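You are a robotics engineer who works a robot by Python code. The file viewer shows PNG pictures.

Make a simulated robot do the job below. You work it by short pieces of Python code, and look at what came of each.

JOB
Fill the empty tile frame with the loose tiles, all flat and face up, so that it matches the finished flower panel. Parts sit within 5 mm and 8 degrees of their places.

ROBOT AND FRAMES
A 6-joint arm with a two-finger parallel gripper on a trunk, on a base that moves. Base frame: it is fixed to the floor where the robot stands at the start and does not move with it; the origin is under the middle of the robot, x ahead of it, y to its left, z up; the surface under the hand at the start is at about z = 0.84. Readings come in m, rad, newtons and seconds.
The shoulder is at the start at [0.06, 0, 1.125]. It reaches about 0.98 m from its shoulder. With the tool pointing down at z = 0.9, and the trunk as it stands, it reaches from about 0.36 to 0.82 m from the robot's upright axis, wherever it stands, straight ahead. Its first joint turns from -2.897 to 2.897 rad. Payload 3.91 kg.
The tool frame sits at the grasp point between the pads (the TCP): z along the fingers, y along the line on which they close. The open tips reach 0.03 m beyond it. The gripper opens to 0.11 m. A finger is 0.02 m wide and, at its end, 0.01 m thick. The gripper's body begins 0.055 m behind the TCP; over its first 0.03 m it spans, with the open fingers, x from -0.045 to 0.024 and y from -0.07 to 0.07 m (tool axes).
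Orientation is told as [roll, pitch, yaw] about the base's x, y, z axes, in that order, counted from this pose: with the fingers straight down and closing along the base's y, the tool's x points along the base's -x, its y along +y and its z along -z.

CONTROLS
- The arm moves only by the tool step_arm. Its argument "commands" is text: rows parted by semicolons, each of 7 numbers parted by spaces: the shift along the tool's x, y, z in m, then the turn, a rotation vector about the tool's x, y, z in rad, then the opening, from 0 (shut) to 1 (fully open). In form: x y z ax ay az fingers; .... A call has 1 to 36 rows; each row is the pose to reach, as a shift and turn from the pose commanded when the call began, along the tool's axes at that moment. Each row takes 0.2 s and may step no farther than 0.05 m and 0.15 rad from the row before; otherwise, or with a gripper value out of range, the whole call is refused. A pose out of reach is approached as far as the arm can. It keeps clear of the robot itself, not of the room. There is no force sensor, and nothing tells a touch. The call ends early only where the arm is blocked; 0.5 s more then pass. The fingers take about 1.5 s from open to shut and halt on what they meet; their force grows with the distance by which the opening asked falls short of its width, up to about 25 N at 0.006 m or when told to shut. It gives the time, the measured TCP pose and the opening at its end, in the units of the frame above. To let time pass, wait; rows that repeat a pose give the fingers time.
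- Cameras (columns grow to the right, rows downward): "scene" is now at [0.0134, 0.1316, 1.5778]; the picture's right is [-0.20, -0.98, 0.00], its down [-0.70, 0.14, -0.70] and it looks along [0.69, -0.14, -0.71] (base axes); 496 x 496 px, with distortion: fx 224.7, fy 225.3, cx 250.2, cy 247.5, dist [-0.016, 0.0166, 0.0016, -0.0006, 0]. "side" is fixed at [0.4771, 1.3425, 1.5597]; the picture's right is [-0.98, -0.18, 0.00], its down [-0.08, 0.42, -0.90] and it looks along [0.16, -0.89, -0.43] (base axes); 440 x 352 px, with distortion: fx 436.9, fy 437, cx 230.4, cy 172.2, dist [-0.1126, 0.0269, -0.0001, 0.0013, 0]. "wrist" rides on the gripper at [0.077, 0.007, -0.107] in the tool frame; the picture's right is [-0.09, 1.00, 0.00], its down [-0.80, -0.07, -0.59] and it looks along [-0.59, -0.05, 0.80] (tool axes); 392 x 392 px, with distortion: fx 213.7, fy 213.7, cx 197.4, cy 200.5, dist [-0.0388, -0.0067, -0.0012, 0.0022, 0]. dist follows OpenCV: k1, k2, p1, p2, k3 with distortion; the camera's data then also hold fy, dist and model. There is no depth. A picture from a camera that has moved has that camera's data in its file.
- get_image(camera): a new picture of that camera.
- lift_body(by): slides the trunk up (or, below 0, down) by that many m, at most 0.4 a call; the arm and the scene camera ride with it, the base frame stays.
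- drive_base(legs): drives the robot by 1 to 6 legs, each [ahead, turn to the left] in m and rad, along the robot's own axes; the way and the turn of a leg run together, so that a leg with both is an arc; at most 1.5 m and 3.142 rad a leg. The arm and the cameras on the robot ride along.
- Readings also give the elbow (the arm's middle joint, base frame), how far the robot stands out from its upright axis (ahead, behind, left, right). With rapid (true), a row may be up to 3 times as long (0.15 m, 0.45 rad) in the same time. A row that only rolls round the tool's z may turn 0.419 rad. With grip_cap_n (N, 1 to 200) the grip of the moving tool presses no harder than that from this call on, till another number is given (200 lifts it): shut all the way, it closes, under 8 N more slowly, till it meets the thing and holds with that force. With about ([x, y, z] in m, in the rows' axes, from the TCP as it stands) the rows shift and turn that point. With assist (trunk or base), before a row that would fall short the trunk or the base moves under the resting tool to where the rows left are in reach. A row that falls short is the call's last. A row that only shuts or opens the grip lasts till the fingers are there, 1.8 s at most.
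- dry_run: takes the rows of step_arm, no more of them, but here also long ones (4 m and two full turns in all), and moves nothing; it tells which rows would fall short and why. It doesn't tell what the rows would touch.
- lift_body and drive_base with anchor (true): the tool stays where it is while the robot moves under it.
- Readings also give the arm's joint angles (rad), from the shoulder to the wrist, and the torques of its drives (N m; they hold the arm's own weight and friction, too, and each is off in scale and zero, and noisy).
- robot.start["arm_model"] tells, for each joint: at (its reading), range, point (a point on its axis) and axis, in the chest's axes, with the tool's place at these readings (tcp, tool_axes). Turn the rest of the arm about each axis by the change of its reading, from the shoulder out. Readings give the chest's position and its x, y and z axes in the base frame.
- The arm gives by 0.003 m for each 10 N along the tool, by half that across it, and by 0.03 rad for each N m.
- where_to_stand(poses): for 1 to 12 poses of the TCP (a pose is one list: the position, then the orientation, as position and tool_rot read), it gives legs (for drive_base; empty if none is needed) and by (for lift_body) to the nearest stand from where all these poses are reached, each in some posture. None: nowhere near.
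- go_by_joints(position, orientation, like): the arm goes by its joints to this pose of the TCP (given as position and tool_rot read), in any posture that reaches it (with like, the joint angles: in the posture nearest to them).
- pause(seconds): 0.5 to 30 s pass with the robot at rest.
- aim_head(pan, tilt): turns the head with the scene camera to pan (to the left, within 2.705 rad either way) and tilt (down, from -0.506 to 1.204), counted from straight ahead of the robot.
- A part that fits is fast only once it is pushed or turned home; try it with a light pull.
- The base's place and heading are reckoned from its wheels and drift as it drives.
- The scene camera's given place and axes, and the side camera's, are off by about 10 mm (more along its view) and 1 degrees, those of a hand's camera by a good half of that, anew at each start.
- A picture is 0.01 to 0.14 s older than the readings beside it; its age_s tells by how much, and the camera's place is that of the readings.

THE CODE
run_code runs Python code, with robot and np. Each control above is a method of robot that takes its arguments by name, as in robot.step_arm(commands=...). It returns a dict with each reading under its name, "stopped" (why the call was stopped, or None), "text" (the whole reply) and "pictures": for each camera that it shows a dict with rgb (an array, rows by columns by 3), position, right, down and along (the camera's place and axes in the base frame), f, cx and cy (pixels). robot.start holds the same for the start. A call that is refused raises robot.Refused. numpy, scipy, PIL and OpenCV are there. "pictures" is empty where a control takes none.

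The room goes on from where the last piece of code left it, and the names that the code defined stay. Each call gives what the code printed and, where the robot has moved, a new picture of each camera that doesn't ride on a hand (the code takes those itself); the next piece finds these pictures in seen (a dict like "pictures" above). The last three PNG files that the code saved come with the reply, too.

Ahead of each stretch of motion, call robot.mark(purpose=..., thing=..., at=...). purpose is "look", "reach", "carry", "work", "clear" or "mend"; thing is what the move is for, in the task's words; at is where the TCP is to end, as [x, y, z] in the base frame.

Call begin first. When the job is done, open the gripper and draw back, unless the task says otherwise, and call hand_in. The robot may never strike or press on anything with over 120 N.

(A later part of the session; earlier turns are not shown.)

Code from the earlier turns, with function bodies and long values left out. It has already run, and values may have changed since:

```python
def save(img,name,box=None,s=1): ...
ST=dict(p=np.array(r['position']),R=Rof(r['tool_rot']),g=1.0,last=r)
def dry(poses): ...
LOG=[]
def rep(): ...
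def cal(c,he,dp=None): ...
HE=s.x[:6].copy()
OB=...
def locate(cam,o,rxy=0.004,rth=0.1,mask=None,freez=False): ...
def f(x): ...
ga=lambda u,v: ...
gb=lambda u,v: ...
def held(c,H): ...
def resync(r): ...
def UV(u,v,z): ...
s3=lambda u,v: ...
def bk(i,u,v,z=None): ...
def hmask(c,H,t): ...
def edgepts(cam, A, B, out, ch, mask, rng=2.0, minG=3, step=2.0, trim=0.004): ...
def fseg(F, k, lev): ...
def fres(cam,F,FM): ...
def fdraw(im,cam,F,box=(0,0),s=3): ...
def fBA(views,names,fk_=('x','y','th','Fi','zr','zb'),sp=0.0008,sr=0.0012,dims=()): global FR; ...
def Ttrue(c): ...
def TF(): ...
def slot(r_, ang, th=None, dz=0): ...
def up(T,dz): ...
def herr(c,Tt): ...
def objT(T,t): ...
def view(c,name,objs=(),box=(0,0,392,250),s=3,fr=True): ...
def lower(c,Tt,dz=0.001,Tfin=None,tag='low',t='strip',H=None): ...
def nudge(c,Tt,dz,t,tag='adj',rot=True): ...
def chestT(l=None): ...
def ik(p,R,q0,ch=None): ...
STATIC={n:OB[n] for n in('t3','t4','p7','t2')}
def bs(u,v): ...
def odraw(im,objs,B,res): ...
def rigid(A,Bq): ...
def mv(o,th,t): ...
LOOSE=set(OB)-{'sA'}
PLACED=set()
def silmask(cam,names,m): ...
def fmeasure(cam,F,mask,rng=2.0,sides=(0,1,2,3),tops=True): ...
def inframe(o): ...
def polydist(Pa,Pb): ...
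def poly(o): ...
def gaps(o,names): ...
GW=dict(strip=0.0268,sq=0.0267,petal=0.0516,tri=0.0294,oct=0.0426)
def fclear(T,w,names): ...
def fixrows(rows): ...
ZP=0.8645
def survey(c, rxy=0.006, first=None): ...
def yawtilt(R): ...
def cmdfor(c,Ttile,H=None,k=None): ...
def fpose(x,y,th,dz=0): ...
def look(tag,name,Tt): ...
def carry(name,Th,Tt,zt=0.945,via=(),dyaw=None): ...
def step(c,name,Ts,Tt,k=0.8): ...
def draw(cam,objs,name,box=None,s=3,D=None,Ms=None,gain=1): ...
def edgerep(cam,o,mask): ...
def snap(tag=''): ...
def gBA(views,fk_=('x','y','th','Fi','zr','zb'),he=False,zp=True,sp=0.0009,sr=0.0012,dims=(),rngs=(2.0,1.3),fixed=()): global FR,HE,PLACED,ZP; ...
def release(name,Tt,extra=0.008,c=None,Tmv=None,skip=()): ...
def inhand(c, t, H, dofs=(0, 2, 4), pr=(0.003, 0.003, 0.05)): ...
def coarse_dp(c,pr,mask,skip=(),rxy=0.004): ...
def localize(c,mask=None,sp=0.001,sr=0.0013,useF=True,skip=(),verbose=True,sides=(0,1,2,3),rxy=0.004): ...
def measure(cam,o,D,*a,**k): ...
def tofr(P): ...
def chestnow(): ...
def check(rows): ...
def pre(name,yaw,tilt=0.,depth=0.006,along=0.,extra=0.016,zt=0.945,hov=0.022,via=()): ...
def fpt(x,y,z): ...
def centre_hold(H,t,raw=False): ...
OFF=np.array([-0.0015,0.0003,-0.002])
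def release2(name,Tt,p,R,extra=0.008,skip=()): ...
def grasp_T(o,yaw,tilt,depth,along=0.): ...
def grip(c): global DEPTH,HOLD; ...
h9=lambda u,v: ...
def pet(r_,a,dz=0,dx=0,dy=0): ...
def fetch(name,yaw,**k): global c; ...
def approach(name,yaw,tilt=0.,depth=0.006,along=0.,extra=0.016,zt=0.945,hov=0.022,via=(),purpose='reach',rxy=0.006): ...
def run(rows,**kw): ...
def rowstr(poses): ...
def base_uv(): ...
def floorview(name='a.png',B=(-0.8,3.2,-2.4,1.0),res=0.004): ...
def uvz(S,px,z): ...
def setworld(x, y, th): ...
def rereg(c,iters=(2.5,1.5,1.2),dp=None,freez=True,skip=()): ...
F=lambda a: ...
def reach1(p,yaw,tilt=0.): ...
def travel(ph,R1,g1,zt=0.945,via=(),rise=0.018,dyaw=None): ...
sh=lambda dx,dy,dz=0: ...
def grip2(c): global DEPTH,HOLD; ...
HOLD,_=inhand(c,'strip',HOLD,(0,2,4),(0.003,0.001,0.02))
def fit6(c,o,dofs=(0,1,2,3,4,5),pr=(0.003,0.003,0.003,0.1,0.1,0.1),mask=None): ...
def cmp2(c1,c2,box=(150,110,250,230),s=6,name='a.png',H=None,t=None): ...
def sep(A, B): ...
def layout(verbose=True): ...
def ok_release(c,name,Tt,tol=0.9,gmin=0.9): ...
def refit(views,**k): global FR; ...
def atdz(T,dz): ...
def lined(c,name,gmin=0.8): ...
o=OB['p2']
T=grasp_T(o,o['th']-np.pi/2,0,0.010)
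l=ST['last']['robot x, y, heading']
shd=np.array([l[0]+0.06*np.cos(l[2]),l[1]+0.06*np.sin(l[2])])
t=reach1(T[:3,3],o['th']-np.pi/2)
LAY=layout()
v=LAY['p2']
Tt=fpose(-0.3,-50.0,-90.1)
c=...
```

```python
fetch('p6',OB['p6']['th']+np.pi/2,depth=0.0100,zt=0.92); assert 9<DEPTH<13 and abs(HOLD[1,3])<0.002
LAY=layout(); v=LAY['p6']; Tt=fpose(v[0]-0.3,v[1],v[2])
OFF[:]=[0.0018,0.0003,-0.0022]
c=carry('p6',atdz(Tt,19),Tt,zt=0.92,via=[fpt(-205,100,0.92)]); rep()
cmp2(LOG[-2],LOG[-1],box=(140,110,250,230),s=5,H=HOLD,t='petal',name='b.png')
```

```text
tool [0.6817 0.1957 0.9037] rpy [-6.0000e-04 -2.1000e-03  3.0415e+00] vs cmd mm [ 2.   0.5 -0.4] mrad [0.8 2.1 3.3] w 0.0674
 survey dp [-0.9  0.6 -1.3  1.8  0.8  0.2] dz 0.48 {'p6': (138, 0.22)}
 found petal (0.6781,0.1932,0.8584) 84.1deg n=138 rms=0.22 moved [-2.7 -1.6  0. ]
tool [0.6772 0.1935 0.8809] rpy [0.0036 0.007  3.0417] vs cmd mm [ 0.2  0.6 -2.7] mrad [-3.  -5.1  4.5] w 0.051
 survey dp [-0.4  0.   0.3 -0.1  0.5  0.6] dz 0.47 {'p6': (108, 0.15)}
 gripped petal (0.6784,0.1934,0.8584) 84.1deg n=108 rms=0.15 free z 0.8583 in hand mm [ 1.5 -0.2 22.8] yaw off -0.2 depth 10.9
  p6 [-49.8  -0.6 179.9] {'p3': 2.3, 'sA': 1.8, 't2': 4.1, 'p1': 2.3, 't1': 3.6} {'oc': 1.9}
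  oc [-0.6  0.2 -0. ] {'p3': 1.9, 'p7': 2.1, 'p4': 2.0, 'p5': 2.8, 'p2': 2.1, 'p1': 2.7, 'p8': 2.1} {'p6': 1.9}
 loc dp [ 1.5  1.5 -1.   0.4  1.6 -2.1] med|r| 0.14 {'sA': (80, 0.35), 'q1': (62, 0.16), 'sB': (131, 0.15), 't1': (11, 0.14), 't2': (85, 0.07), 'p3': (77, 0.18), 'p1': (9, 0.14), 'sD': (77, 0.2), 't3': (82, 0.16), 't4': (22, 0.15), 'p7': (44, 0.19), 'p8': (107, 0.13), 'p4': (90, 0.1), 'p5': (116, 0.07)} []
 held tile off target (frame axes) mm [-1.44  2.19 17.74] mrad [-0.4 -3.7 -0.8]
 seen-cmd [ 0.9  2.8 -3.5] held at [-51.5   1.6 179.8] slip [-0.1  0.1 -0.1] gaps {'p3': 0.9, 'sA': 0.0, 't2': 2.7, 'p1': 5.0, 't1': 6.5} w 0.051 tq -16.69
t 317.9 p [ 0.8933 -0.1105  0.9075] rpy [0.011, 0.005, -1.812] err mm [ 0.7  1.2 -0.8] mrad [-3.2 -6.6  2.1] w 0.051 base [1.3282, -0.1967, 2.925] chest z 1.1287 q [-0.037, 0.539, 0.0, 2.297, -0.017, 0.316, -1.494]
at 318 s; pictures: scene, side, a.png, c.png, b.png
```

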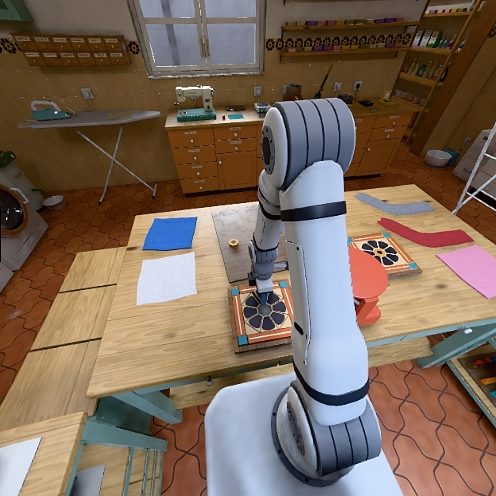

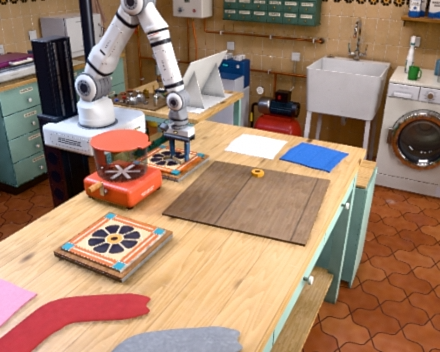

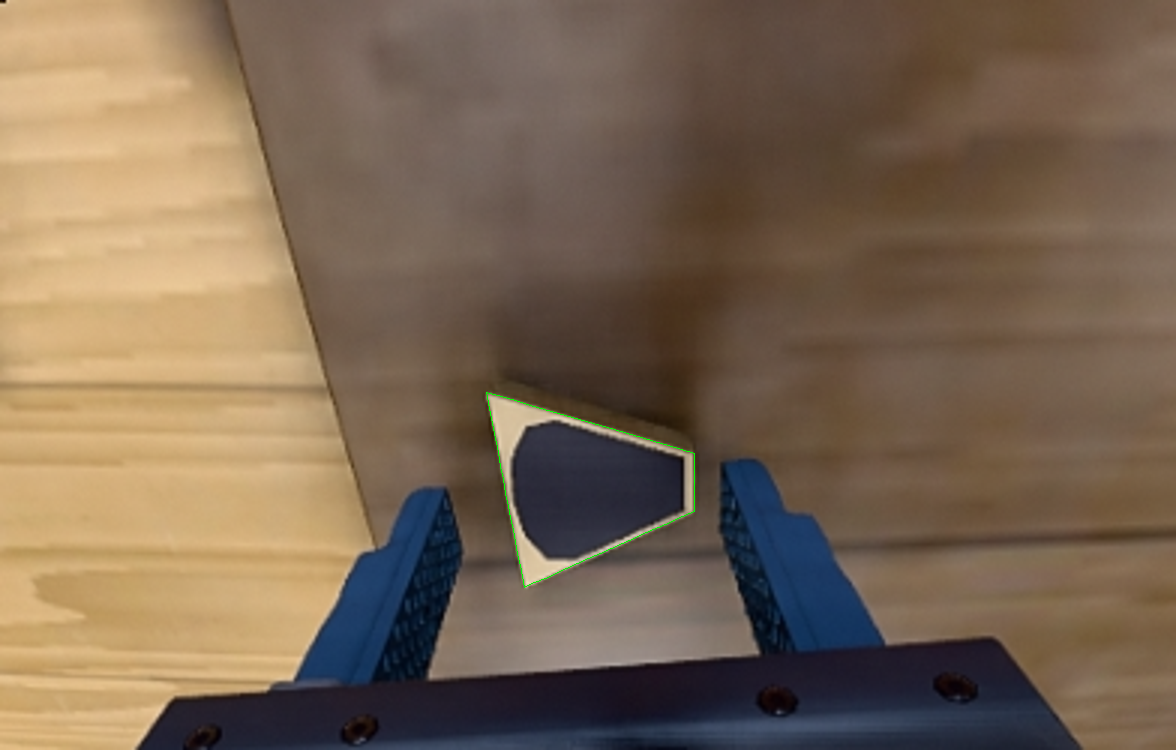

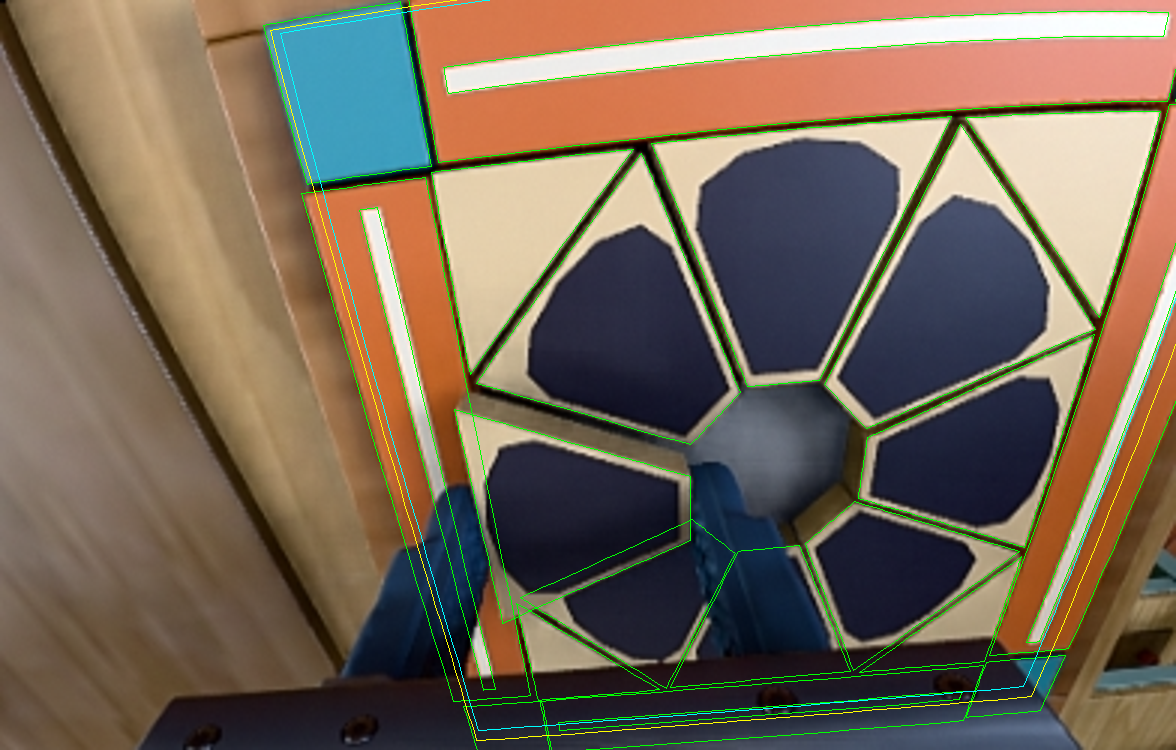

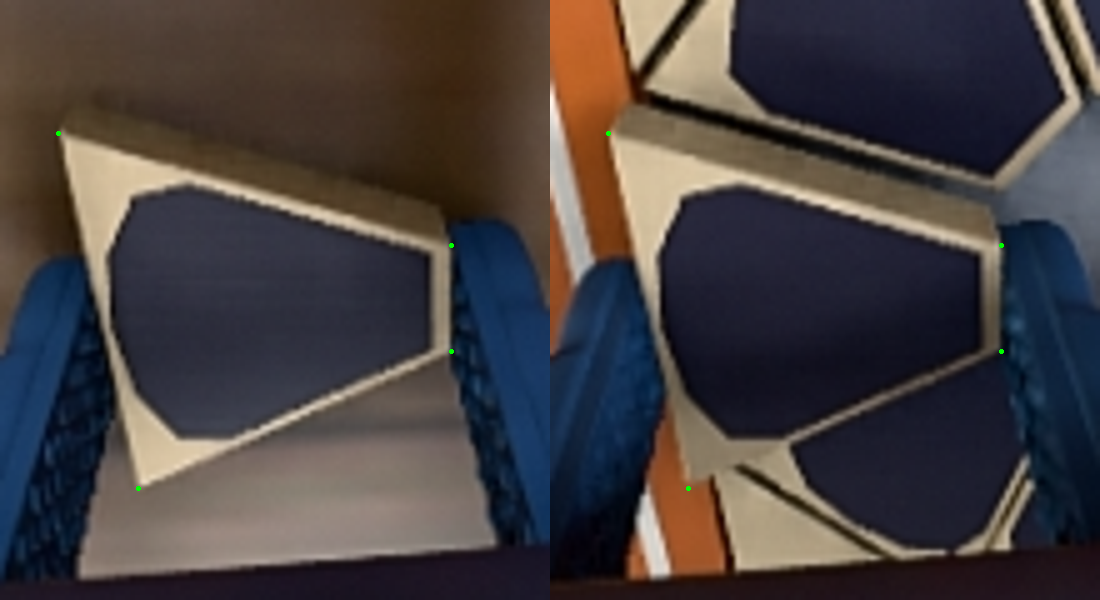

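```python
def step2(c,name,Ts,Tt,k=0.85):
    # position only: the hand keeps its commanded orientation
    cur=(Ttrue(c)@HOLD)[:3,3]; e=Ttrue(c)[:3,3]-c['pc']
    run(fixrows([(ST['p']+(T[:3,3]-cur)+(1-k)*(e-OFF),ST['R'],0.) for T in Ts])); return look('stp',name,Tt)
Tt=fpose(-49.8,-0.5,179.9)
c=step2(c,'p6',[atdz(Tt,17.5),atdz(Tt,15.6)],Tt,k=0.8); rep()
if lined(c,'p6',0.9):
    c=step2(c,'p6',[atdz(Tt,14.5),atdz(Tt,DEPTH+0.7)],Tt,k=0.95); rep()
    if ok_release(c,'p6',Tt,1.0,0.7) and (objT(Ttrue(c)@HOLD,'petal')['z']-ZP)<0.0125: c=release2('p6',Tt,None,ST['R'])
```

```text
loc dp [ 1.1  1.6 -0.6  1.2  2.3 -1.3] med|r| 0.13 {'sA': (81, 0.39), 'q1': (53, 0.11), 'sB': (119, 0.19), 't1': (10, 0.16), 't2': (88, 0.06), 'p3': (90, 0.23), 'p1': (9, 0.09), 'sD': (77, 0.21), 't3': (83, 0.14), 't4': (22, 0.14), 'p7': (44, 0.18), 'p8': (109, 0.14), 'p4': (91, 0.1), 'p5': (119, 0.09)} []
 held tile off target (frame axes) mm [-1.000e-02  1.100e-01  1.566e+01] mrad [-0.5 -4.  -1.4]
 seen-cmd [ 1.1  2.4 -3.1] held at [-49.8  -0.4 179.8] slip [-0.1  0.1 -0.1] gaps {'p3': 2.1, 'sA': 1.8, 't2': 4.4, 'p1': 2.5, 't1': 4.4} w 0.051 tq -17.07
t 318.7 p [ 0.8943 -0.1128  0.9042] rpy [0.011, 0.005, -1.812] err mm [ 0.7  0.9 -1.7] mrad [-3.2 -6.6  2.1] w 0.051 base [1.3282, -0.1967, 2.925] chest z 1.1287 q [-0.042, 0.543, 0.0, 2.302, -0.017, 0.307, -1.489]
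 loc dp [ 1.9  0.6 -1.5  1.1  3.2 -0.6] med|r| 0.13 {'sA': (83, 0.34), 'q1': (54, 0.11), 'sB': (118, 0.18), 't1': (9, 0.21), 't2': (90, 0.09), 'p3': (79, 0.23), 'p1': (9, 0.11), 'sD': (72, 0.2), 't3': (81, 0.16), 't4': (20, 0.14), 'p7': (43, 0.18), 'p8': (112, 0.13), 'p4': (93, 0.1), 'p5': (122, 0.09)} []
 held tile off target (frame axes) mm [ 1.45 -0.17 12.33] mrad [ 1.   4.4 -1.4]
 seen-cmd [ 2.6  1.7 -2.3] held at [-48.3  -0.7 179.8] slip [-0.1  0.1  0.1] gaps {'p3': 1.8, 'sA': 3.2, 't2': 5.0, 'p1': 1.7, 't1': 4.5} w 0.051 tq -17.56
t 319.7 p [ 0.8951 -0.1137  0.9004] rpy [0.001, 0.007, -1.812] err mm [ 1.6 -0.  -1.4] mrad [1.2 2.6 2.1] w 0.051 base [1.3282, -0.1967, 2.925] chest z 1.1287 q [-0.044, 0.548, 0.0, 2.309, -0.026, 0.286, -1.477]
 check: min gap 1.7 dz 12.3 off 1.5
at 320 s; pictures: scene, side, c.png
```

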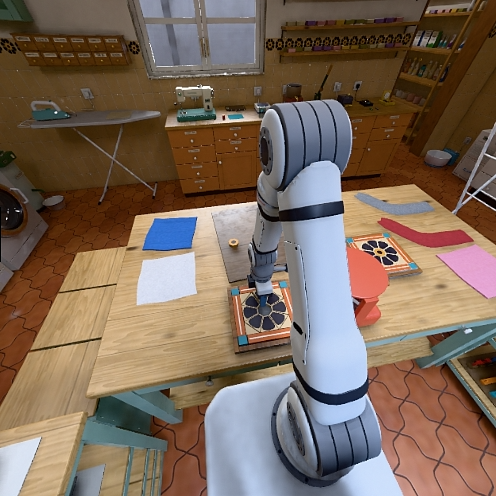

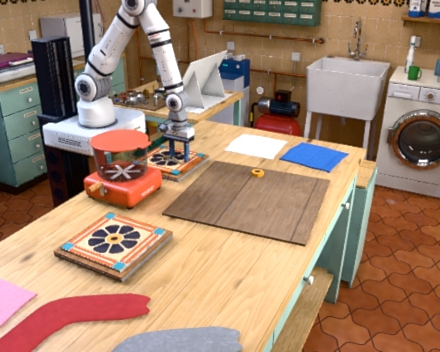

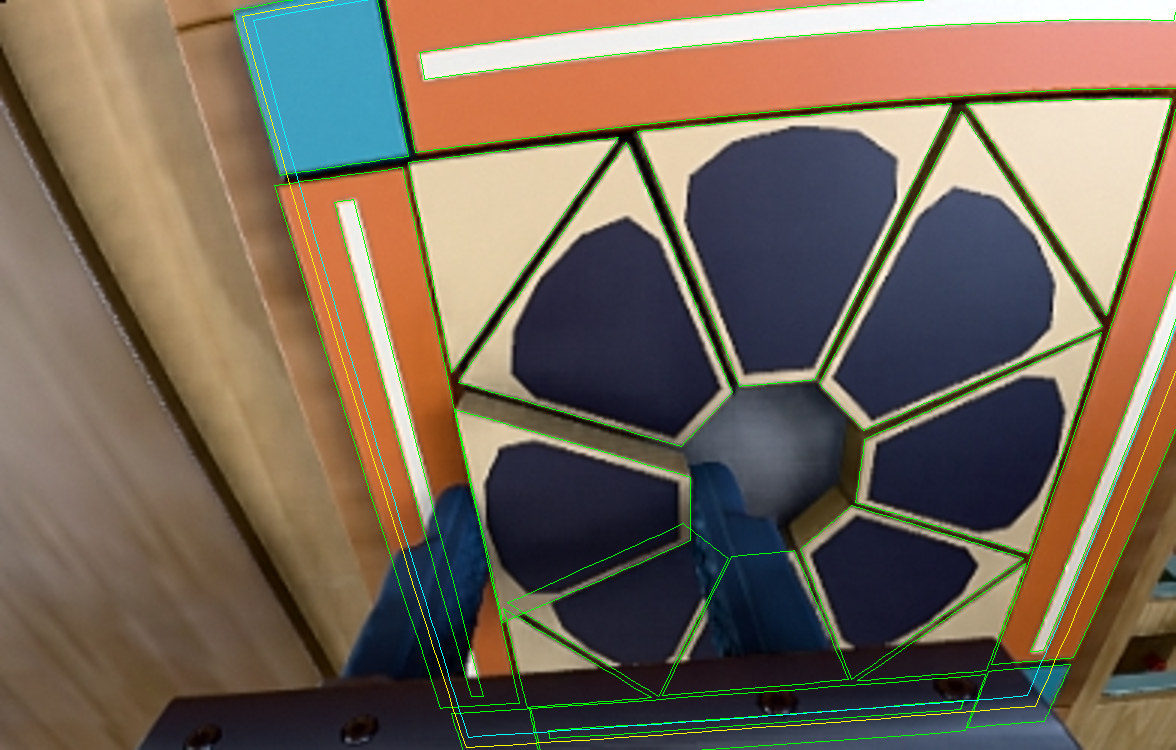

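```python
Tt=fpose(-50.0,-0.5,179.9)
c=step2(c,'p6',[atdz(Tt,DEPTH+0.8)],Tt,k=1.0); rep()
if ok_release(c,'p6',Tt,1.0,0.6) and (objT(Ttrue(c)@HOLD,'petal')['z']-ZP)<0.0126: c=release2('p6',Tt,None,ST['R'])
```

```text
loc dp [ 0.5  1.2  0.3 -0.6  1.9 -2. ] med|r| 0.13 {'sA': (81, 0.21), 'q1': (54, 0.11), 'sB': (118, 0.2), 't1': (10, 0.13), 't2': (90, 0.08), 'p3': (79, 0.2), 'p1': (7, 0.03), 'sD': (67, 0.22), 't3': (75, 0.16), 't4': (20, 0.11), 'p7': (44, 0.19), 'p8': (112, 0.15), 'p4': (93, 0.1), 'p5': (122, 0.08)} []
 held tile off target (frame axes) mm [-0.86  0.12 12.45] mrad [ 1.4  3.9 -1.5]
 seen-cmd [ 1.8  2.  -1.6] held at [-50.9  -0.4 179.8] slip [-0.1  0.1  0.1] gaps {'p3': 2.5, 'sA': 0.7, 't2': 4.4, 'p1': 2.9, 't1': 4.4} w 0.051 tq -17.41
t 320.5 p [ 0.8923 -0.1126  0.9009] rpy [0.001, 0.007, -1.812] err mm [ 0.4  0.5 -0.2] mrad [1.2 2.6 2.1] w 0.051 base [1.3282, -0.1967, 2.925] chest z 1.1287 q [-0.044, 0.552, 0.0, 2.302, -0.026, 0.291, -1.478]
 check: min gap 0.7 dz 12.4 off 0.9
 loc dp [ 0.6  1.2  0.3 -0.5  1.7 -1.9] med|r| 0.13 {'sA': (96, 0.21), 'q1': (54, 0.13), 'sB': (117, 0.17), 't1': (16, 0.09), 't2': (90, 0.1), 'p3': (108, 0.12), 'p1': (40, 0.11), 'sD': (66, 0.2), 't3': (74, 0.15), 't4': (20, 0.13), 'p7': (41, 0.17), 'p8': (112, 0.13), 'p4': (93, 0.08), 'p5': (122, 0.08)} []
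 released p6 petal (0.8943,-0.1094,0.8643) 165.3deg n=144 rms=0.11 in frame [-50.6  -0.3 179.3] target [-50.   -0.5 179.9] gaps {'p3': 2.0, 'sA': 0.9, 't2': 4.1, 'p1': 2.7, 't1': 4.7} free z 0.864 tq -17.38
at 321 s; pictures: scene, side, c.png
```

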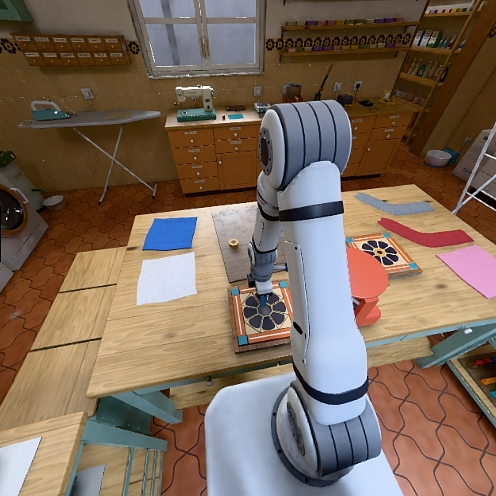

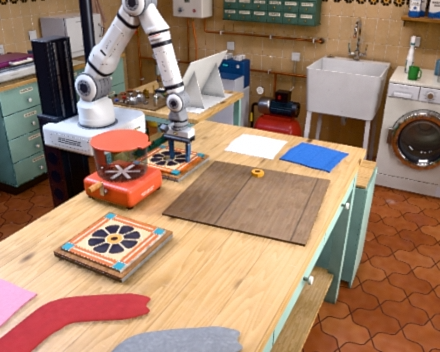

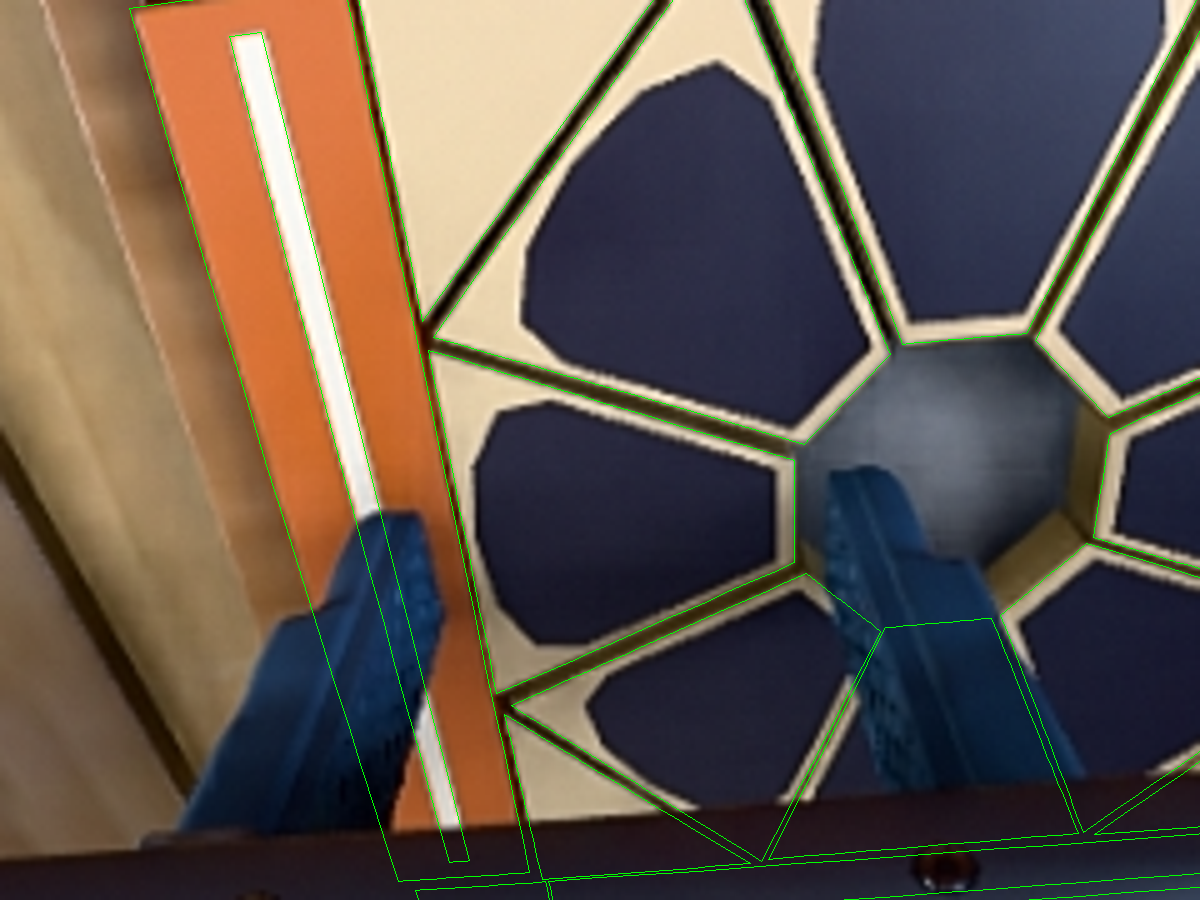

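```python
LAY=layout()
OB['oc']['th']+=np.pi/4; print(np.round(inframe(OB['oc']),1))
c=approach('oc',OB['oc']['th']+np.pi,depth=0.0095,zt=0.92); rep()
o=OB['oc']; assert o['rms']<0.4 and o['n']>60
```

```text
oc [-0.8  0.2  0.1] {'p6': 2.4, 'p3': 1.9, 'p7': 2.2, 'p4': 2.2, 'p5': 2.8, 'p2': 2.0, 'p1': 2.6, 'p8': 2.2} {}
[-350.3  -66.3   93.5]
tool [ 0.585  -0.1005  0.9042] rpy [-1.3000e-03 -2.6000e-03 -1.7571e+00] vs cmd mm [-0.7  0.8 -0.3] mrad [-2.3  1.7 -2.8] w 0.0588
 survey dp [ 1.2  0.2 -1.5  1.1 -1.4  0. ] dz -0.23 {'oc': (85, 0.17)}
 found oct (0.5869,-0.1000,0.8584) 79.1deg n=85 rms=0.17 moved [-0.6  1.  -0.4]
t 323.8 p [ 0.5874 -0.1002  0.9044] rpy [0.001, 0.0, -1.757] err mm [ 1.7  1.2 -0.1] mrad [-0.2 -1.  -2.8] w 0.0588 base [1.3282, -0.1967, 2.925] chest z 1.1287 q [-0.101, 1.047, 0.0, 1.152, 0.003, 0.942, -1.504]
at 324 s; pictures: scene, side, a.png
```

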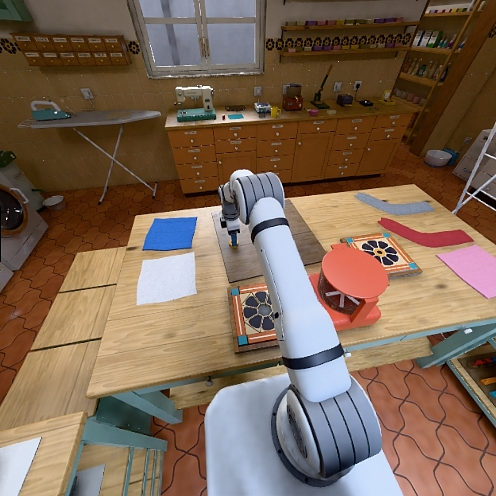

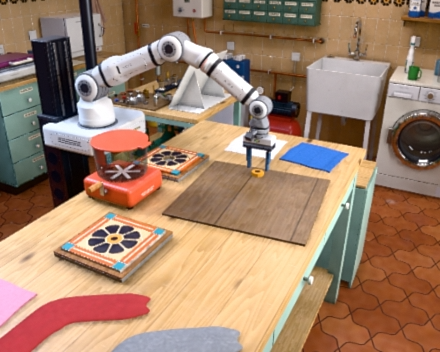

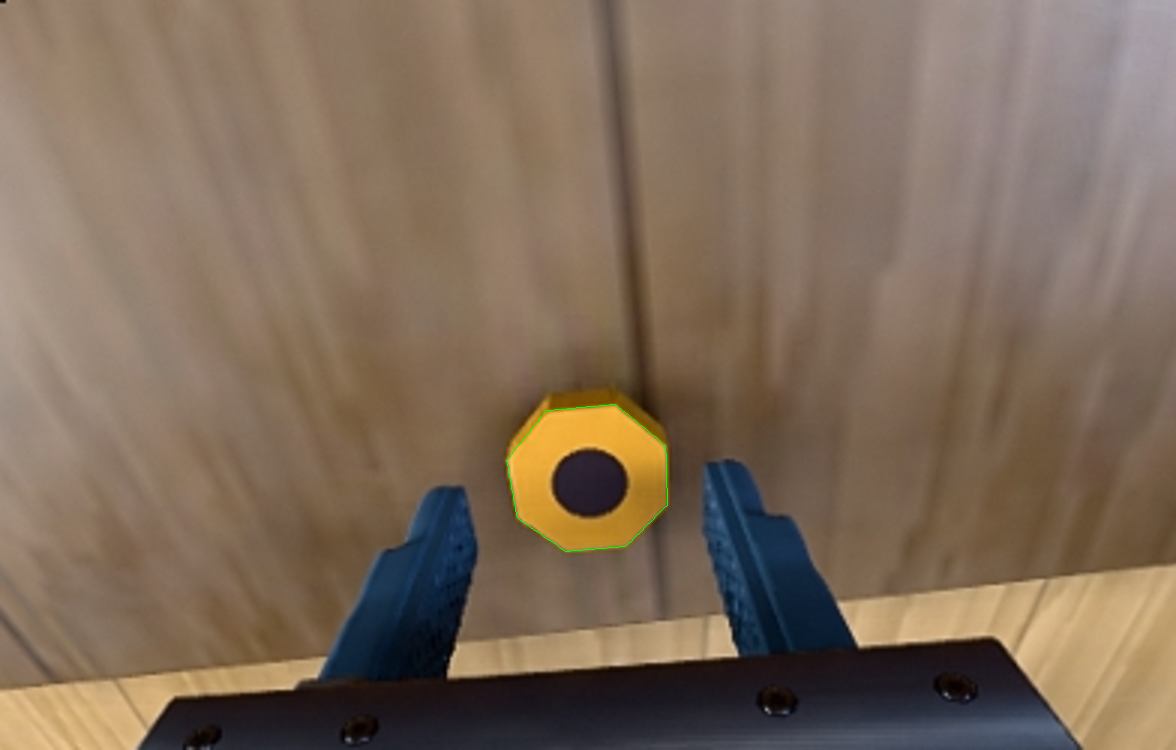

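```python
c=grip(c); rep(); assert abs(ST['w']-GW['oct'])<0.002 and 8<DEPTH<13 and abs(HOLD[1,3])<0.0015
Tt=fpose(-0.8,0.2,90.0)
c=carry('oc',atdz(Tt,19),Tt,zt=0.92); rep()
cmp2(LOG[-2],LOG[-1],box=(140,110,250,230),s=5,H=HOLD,t='oct',name='b.png')
```

```text
tool [ 0.5854 -0.1002  0.8832] rpy [ 8.000e-04 -1.900e-03 -1.755e+00] vs cmd mm [-0.4  0.5 -1.3] mrad [-2.6 -0.3  4.2] w 0.0417
 survey dp [ 0.1 -0.1 -1.   0.7 -1.3 -1. ] dz -0.34 {'oc': (64, 0.19)}
 gripped oct (0.5849,-0.1012,0.8584) 79.0deg n=64 rms=0.19 free z 0.8587 in hand mm [-0.9 -0.4 23.8] yaw off -0.4 depth 9.8
t 325.6 p [ 0.5855 -0.1004  0.8847] rpy [0.003, 0.0, -1.757] err mm [-0.3  0.3  0.1] mrad [-1.2 -2.8  2.2] w 0.0417 base [1.3282, -0.1967, 2.925] chest z 1.1287 q [-0.099, 1.082, 0.0, 1.14, 0.003, 0.92, -1.506]
 loc dp [ 1.4  0.7 -2.1  0.7  2.2 -1.3] med|r| 0.14 {'sA': (112, 0.15), 'q1': (64, 0.11), 'sB': (167, 0.17), 't2': (79, 0.11), 'p3': (92, 0.16), 'p1': (7, 0.33), 'q3': (43, 0.13), 'sD': (124, 0.21), 't3': (83, 0.22), 't4': (11, 0.21), 'p7': (18, 0.1), 'p8': (99, 0.12), 'p4': (63, 0.13), 'p5': (112, 0.08), 'p2': (14, 0.22), 'p6': (55, 0.07)} []
 held tile off target (frame axes) mm [-0.07  1.14 19.59] mrad [-2.4  0.8  1.5]
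 seen-cmd [ 2.   1.5 -1.6] held at [-0.9  1.3 90.1] slip [ 0.  -0.   0.4] gaps {'p6': 2.4, 'p3': 1.0, 'p7': 3.1, 'p4': 2.2, 'p5': 1.6, 'p2': 3.2, 'p1': 3.4, 'p8': 1.4} w 0.0417 tq -15.8
t 328.2 p [ 0.9419 -0.1203  0.9085] rpy [0.002, -0.002, -1.805] err mm [ 0.4  0.1 -0.8] mrad [-1.1  0.1  2.8] w 0.0417 base [1.3282, -0.1967, 2.925] chest z 1.1287 q [-0.033, 0.475, 0.0, 2.45, 0.019, 0.22, -1.539]
at 328 s; pictures: scene, side, c.png, b.png
```

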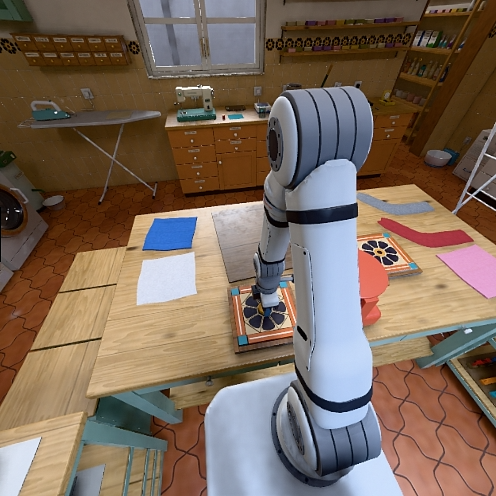

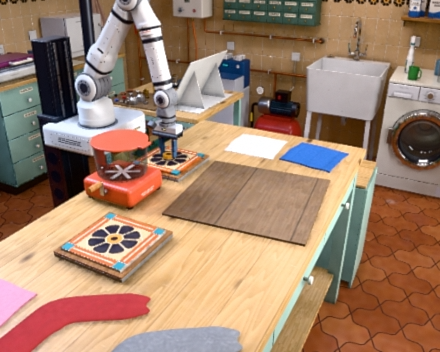

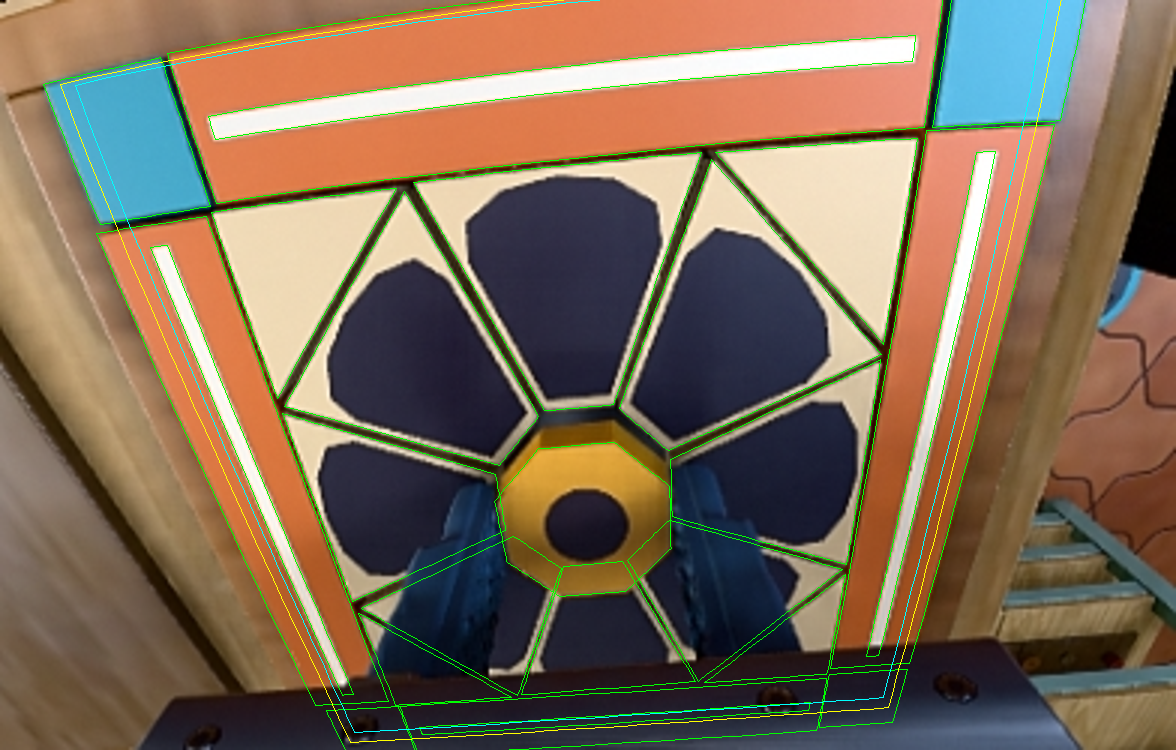

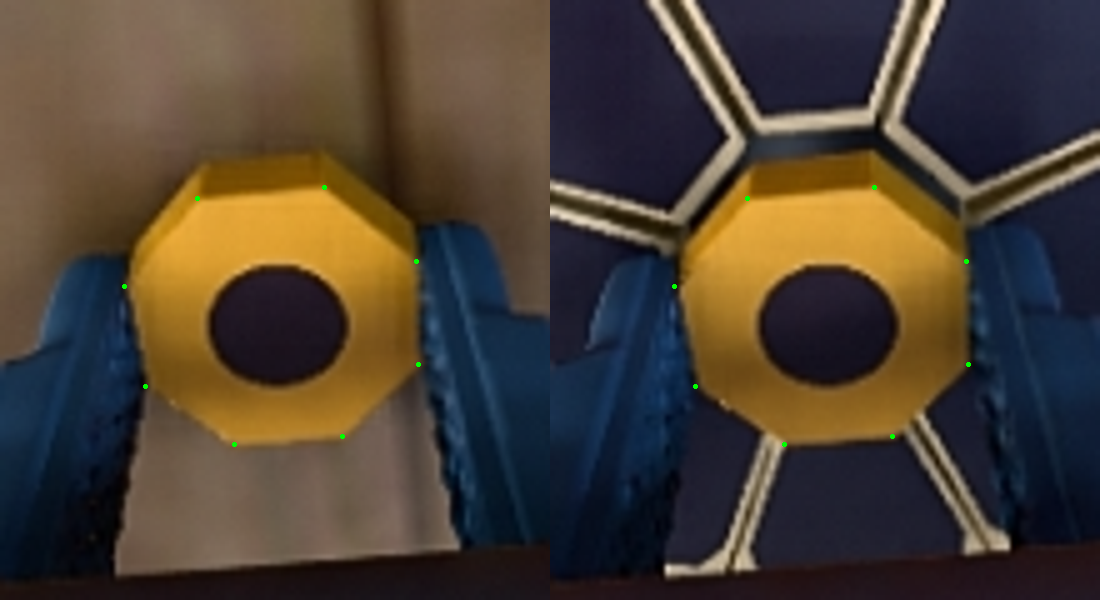

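```python
Tt=fpose(-0.8,0.2,90.0)
c=step2(c,'oc',[atdz(Tt,17),atdz(Tt,15),atdz(Tt,DEPTH+0.9)],Tt,k=0.8); rep()
if ok_release(c,'oc',Tt,1.3,0.8) and (objT(Ttrue(c)@HOLD,'oct')['z']-ZP)<0.0123: c=release2('oc',Tt,None,ST['R'])
```

```text
loc dp [ 2.8  1.3 -1.  -0.4  2.7 -2.4] med|r| 0.15 {'sA': (115, 0.14), 'q1': (68, 0.14), 'sB': (167, 0.18), 't2': (83, 0.1), 'p3': (97, 0.17), 'p1': (6, 0.37), 'q3': (41, 0.11), 'sD': (126, 0.21), 't3': (89, 0.22), 't4': (10, 0.1), 'p7': (19, 0.14), 'p8': (101, 0.15), 'p4': (62, 0.17), 'p5': (110, 0.08), 'p2': (13, 0.23), 'p6': (55, 0.05)} []
 held tile off target (frame axes) mm [-0.47 -0.45 10.42] mrad [-2.4 -0.2  1.9]
 seen-cmd [ 1.4  0.9 -2. ] held at [-1.3 -0.3 90.1] slip [ 0.1 -0.1  0.1] gaps {'p6': 2.0, 'p3': 1.8, 'p7': 2.2, 'p4': 2.6, 'p5': 3.2, 'p2': 1.6, 'p1': 1.9, 'p8': 2.8} w 0.0417 tq -15.73
t 329.3 p [ 0.9416 -0.1222  0.8995] rpy [0.004, -0.004, -1.802] err mm [ 0.2 -0.9 -1. ] mrad [-3.5 -1.3  5.8] w 0.0417 base [1.3282, -0.1967, 2.925] chest z 1.1287 q [-0.038, 0.503, 0.0, 2.447, 0.021, 0.195, -1.538]
 check: min gap 1.6 dz 10.4 off 0.7
 loc dp [ 2.8  1.3 -0.9 -0.1  2.8 -2.4] med|r| 0.15 {'sA': (113, 0.15), 'q1': (68, 0.13), 'sB': (168, 0.16), 't2': (83, 0.08), 'p3': (105, 0.18), 'p1': (16, 0.32), 'q3': (41, 0.1), 'sD': (126, 0.21), 't3': (89, 0.2), 't4': (5, 0.09), 'p7': (21, 0.1), 'p8': (110, 0.14), 'p4': (58, 0.17), 'p5': (118, 0.08), 'p2': (27, 0.23), 'p6': (53, 0.05)} []
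 released oc oct (0.9424,-0.1218,0.8643) 76.6deg n=93 rms=0.14 in frame [-0.9 -0.7 90.6] target [-0.8  0.2 90. ] gaps {'p6': 2.3, 'p3': 2.4, 'p7': 1.6, 'p4': 2.2, 'p5': 3.6, 'p2': 1.2, 'p1': 1.8, 'p8': 2.8} free z 0.8639 tq -15.88
at 330 s; pictures: scene, side, c.png
```

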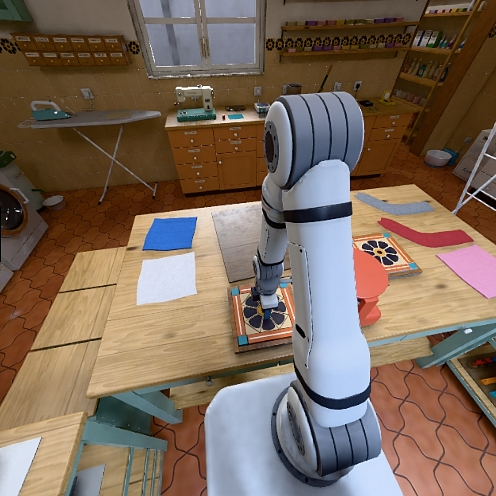

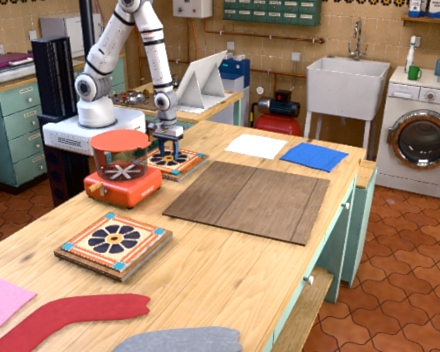

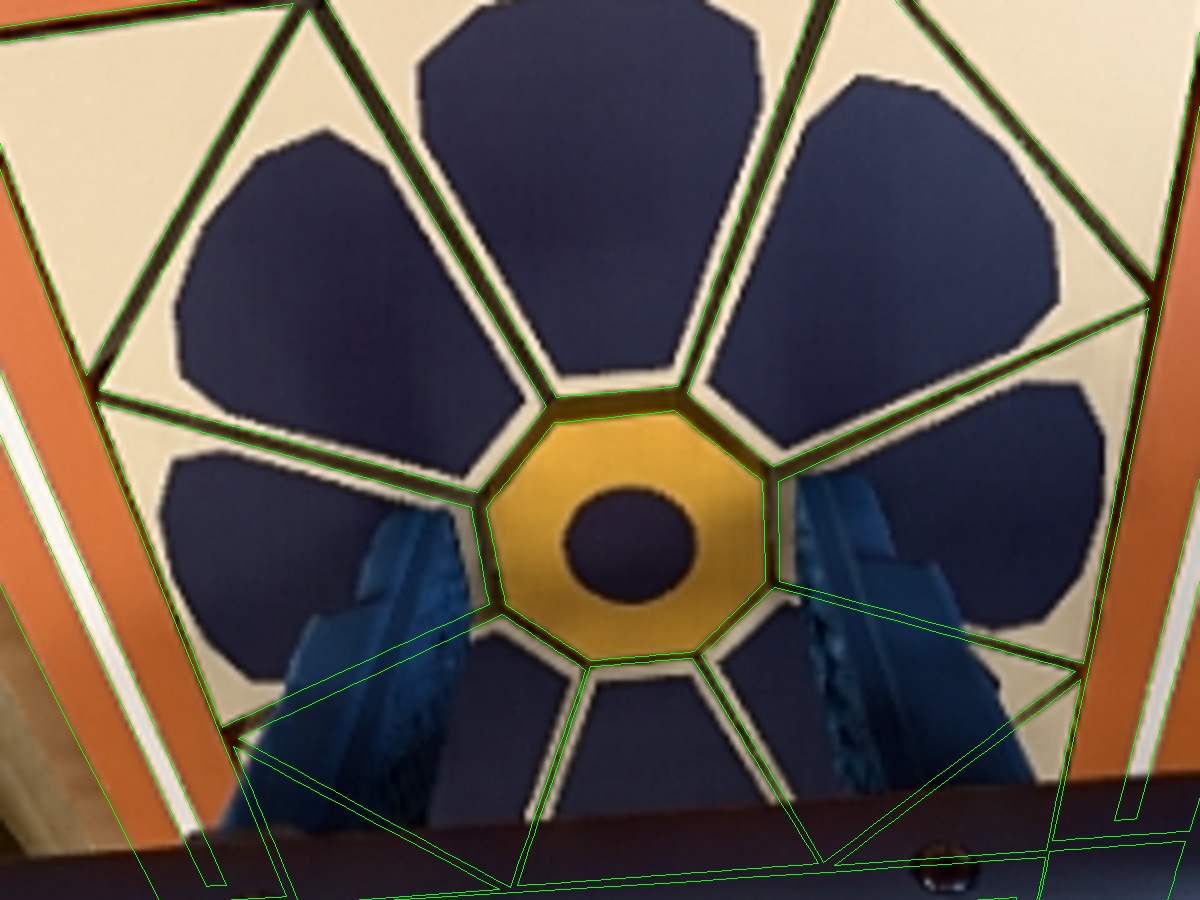

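```python
p=ST['p'].copy(); R=ST['R']; pe=fpt(-5,15,1.085)
robot.mark(purpose='clear',thing='filled tile frame',at=pe.round(4).tolist())
rows=[(p+[0,0,0.014],R,ST['g'])]+[(p+[0,0,0.014]+(pe-p-[0,0,0.014])*s,R,ST['g']+(1-ST['g'])*s) for s in (0.18,0.42,0.66,0.88,1.0)]
print(dry(fixrows(rows))); run(fixrows(rows)); rep()
c=snap('final'); cam=localize(c); save(c['rgb'],'a.png',(60,0,330,240),4)
view(c,'b.png',[STATIC[n] for n in PLACED],(60,0,330,240),4,fr=True)
```

```text
every row is in reach
t 332.1 p [ 0.944  -0.1072  1.0809] rpy [0.006, -0.006, -1.812] err mm [ 1.8 -1.6 -4.1] mrad [-5.9 -2.8 -4.2] w 0.1098 base [1.3282, -0.1967, 2.925] chest z 1.1287 q [0.01, 0.033, 0.0, 2.342, 0.009, 0.77, -1.564]
 loc dp [ 1.3  2.   0.2  0.7  0.3 -1.6] med|r| 0.15 {'sA': (77, 0.18), 'q1': (33, 0.11), 'q2': (21, 0.29), 'sC': (65, 0.19), 'sB': (94, 0.18), 't1': (32, 0.23), 't2': (42, 0.18), 'p3': (53, 0.1), 'p1': (33, 0.23), 'q4': (22, 0.06), 'q3': (34, 0.13), 'sD': (82, 0.15), 't3': (42, 0.2), 't4': (32, 0.28), 'p7': (37, 0.15), 'p8': (54, 0.09), 'p4': (50, 0.13), 'p5': (56, 0.13), 'p2': (28, 0.19), 'p6': (48, 0.12), 'oc': (32, 0.16)} []
at 332 s; pictures: scene, side, a.png, b.png
```

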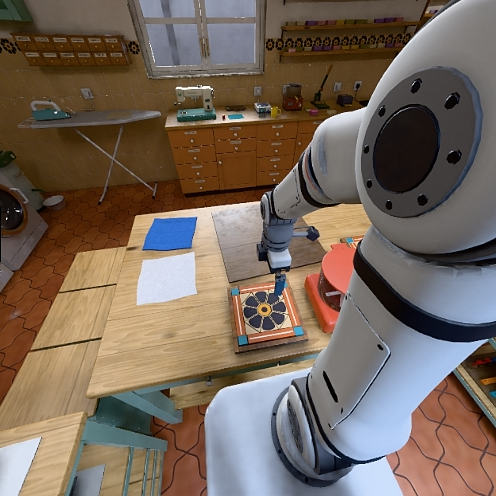

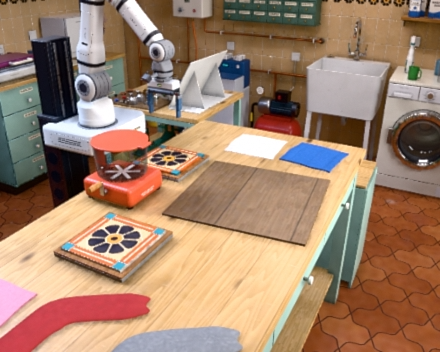

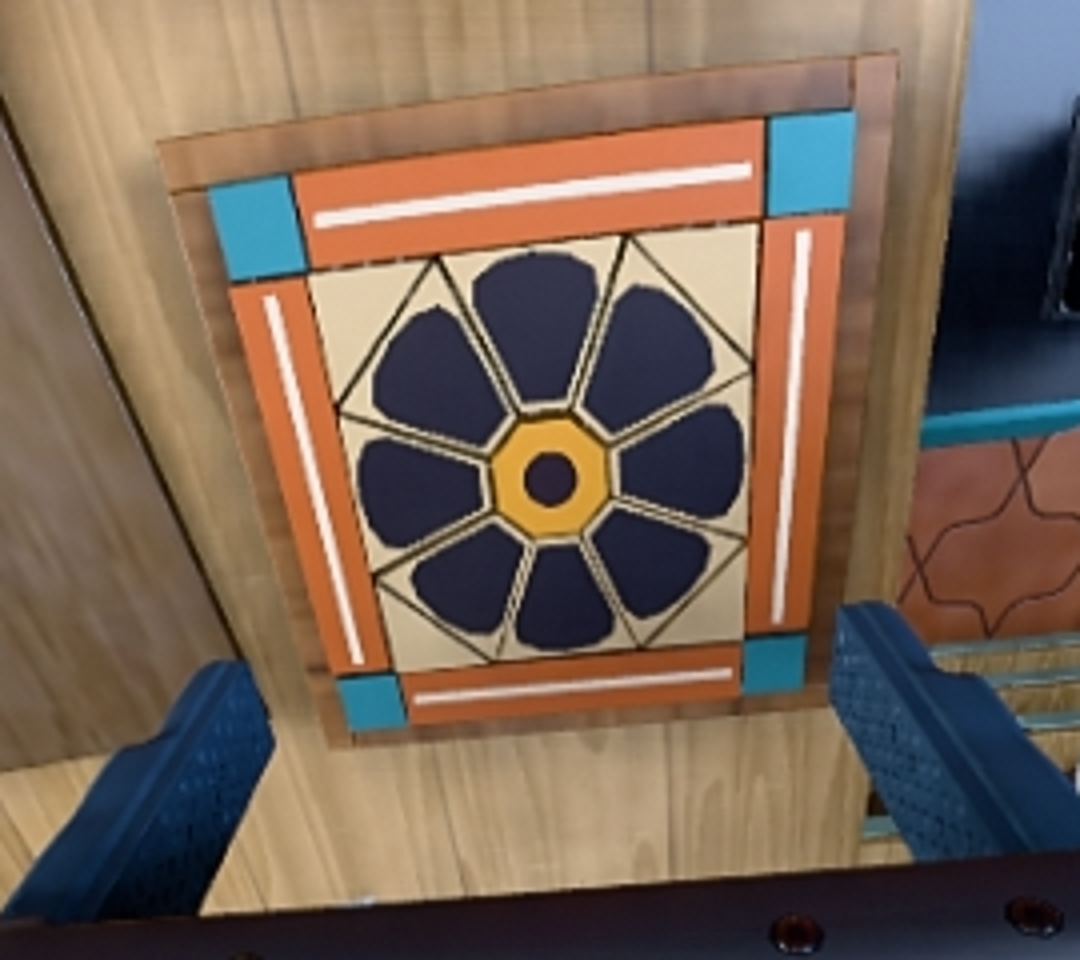

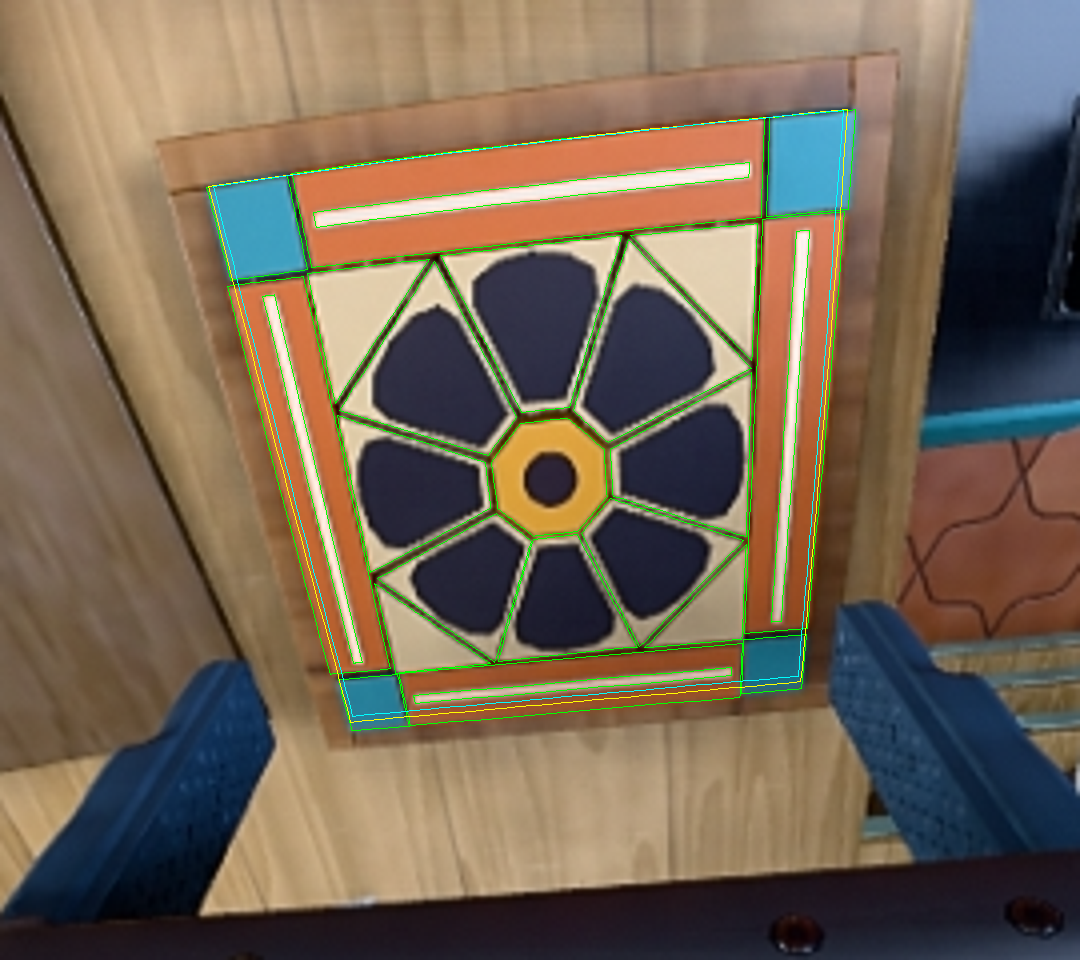

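```python
d45=lambda r_,a:(r_*np.cos(np.radians(a)),r_*np.sin(np.radians(a)),a)
NOM=dict(sA=(-90,0,90),sB=(0,90,0),sC=(0,-90,0),sD=(90,0,90),q1=(-90,90,0),q2=(-90,-90,0),q3=(90,90,0),q4=(90,-90,0),t1=d45(91,-135),t2=d45(91,135),t3=d45(91,45),t4=d45(91,-45),p1=d45(49,-135),p3=d45(49,135),p7=d45(49,-45),p8=d45(49,45),p4=d45(49,0),p6=d45(49,180),p5=d45(49,90),p2=d45(49,-90),oc=(0,0,0))
SYM=dict(strip=180,sq=90,tri=360,petal=360,oct=45); cam=cal(c,HE,c['dp']); worst=[0,0,0]
for n in sorted(NOM):
    o=locate(cam,STATIC[n],0); x,y,a=inframe(o); s=SYM[o['t']]; e=np.hypot(x-NOM[n][0],y-NOM[n][1]); da=(a-NOM[n][2]+s/2)%s-s/2; m=np.hypot(o['x']-STATIC[n]['x'],o['y']-STATIC[n]['y'])*1000
    worst=np.maximum(worst,[e,abs(da),m]); print(n,'off %.1f mm %.1f deg | vs close-up view %.1f mm | rms %.2f n %d'%(e,da,m,o['rms'],o['n']))
print('worst',np.round(worst,1),'loose left',LOOSE)
Sd=seen['side']; save(Sd['rgb'],'a.png',(40,110,230,290),6)
save(seen['scene']['rgb'],'b.png',(200,190,360,370),6)
```

```text
oc off 1.1 mm 0.5 deg | vs close-up view 0.3 mm | rms 0.23 n 54
p1 off 1.2 mm -0.2 deg | vs close-up view 0.4 mm | rms 0.23 n 54
p2 off 2.7 mm 2.0 deg | vs close-up view 2.1 mm | rms 0.59 n 53
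p3 off 0.9 mm -0.1 deg | vs close-up view 0.1 mm | rms 0.12 n 88
p4 off 0.7 mm 0.3 deg | vs close-up view 0.1 mm | rms 0.19 n 80
p5 off 1.2 mm -0.1 deg | vs close-up view 0.1 mm | rms 0.15 n 93
p6 off 1.6 mm -0.8 deg | vs close-up view 0.1 mm | rms 0.17 n 80
p7 off 0.9 mm -0.5 deg | vs close-up view 0.1 mm | rms 0.24 n 61
p8 off 0.2 mm -0.8 deg | vs close-up view 0.1 mm | rms 0.12 n 88
q1 off 1.1 mm 0.4 deg | vs close-up view 0.2 mm | rms 0.07 n 52
q2 off 0.6 mm 0.3 deg | vs close-up view 1.0 mm | rms 0.11 n 34
q3 off 1.1 mm 0.1 deg | vs close-up view 0.1 mm | rms 0.19 n 55
q4 off 1.3 mm 0.2 deg | vs close-up view 0.2 mm | rms 0.10 n 35
sA off 1.0 mm -0.3 deg | vs close-up view 0.2 mm | rms 0.31 n 127
sB off 1.2 mm -0.0 deg | vs close-up view 0.0 mm | rms 0.25 n 152
sC off 0.9 mm -0.3 deg | vs close-up view 0.2 mm | rms 0.33 n 105
sD off 1.6 mm -0.3 deg | vs close-up view 0.2 mm | rms 0.26 n 132
t1 off 2.2 mm 0.3 deg | vs close-up view 0.2 mm | rms 0.25 n 52
t2 off 1.6 mm -0.2 deg | vs close-up view 0.2 mm | rms 0.20 n 68
t3 off 0.9 mm -0.7 deg | vs close-up view 0.2 mm | rms 0.18 n 69
t4 off 0.9 mm -0.4 deg | vs close-up view 0.5 mm | rms 0.24 n 53
worst [2.7 2.  2.1] loose left set()
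at 332 s; pictures: a.png, b.png
```

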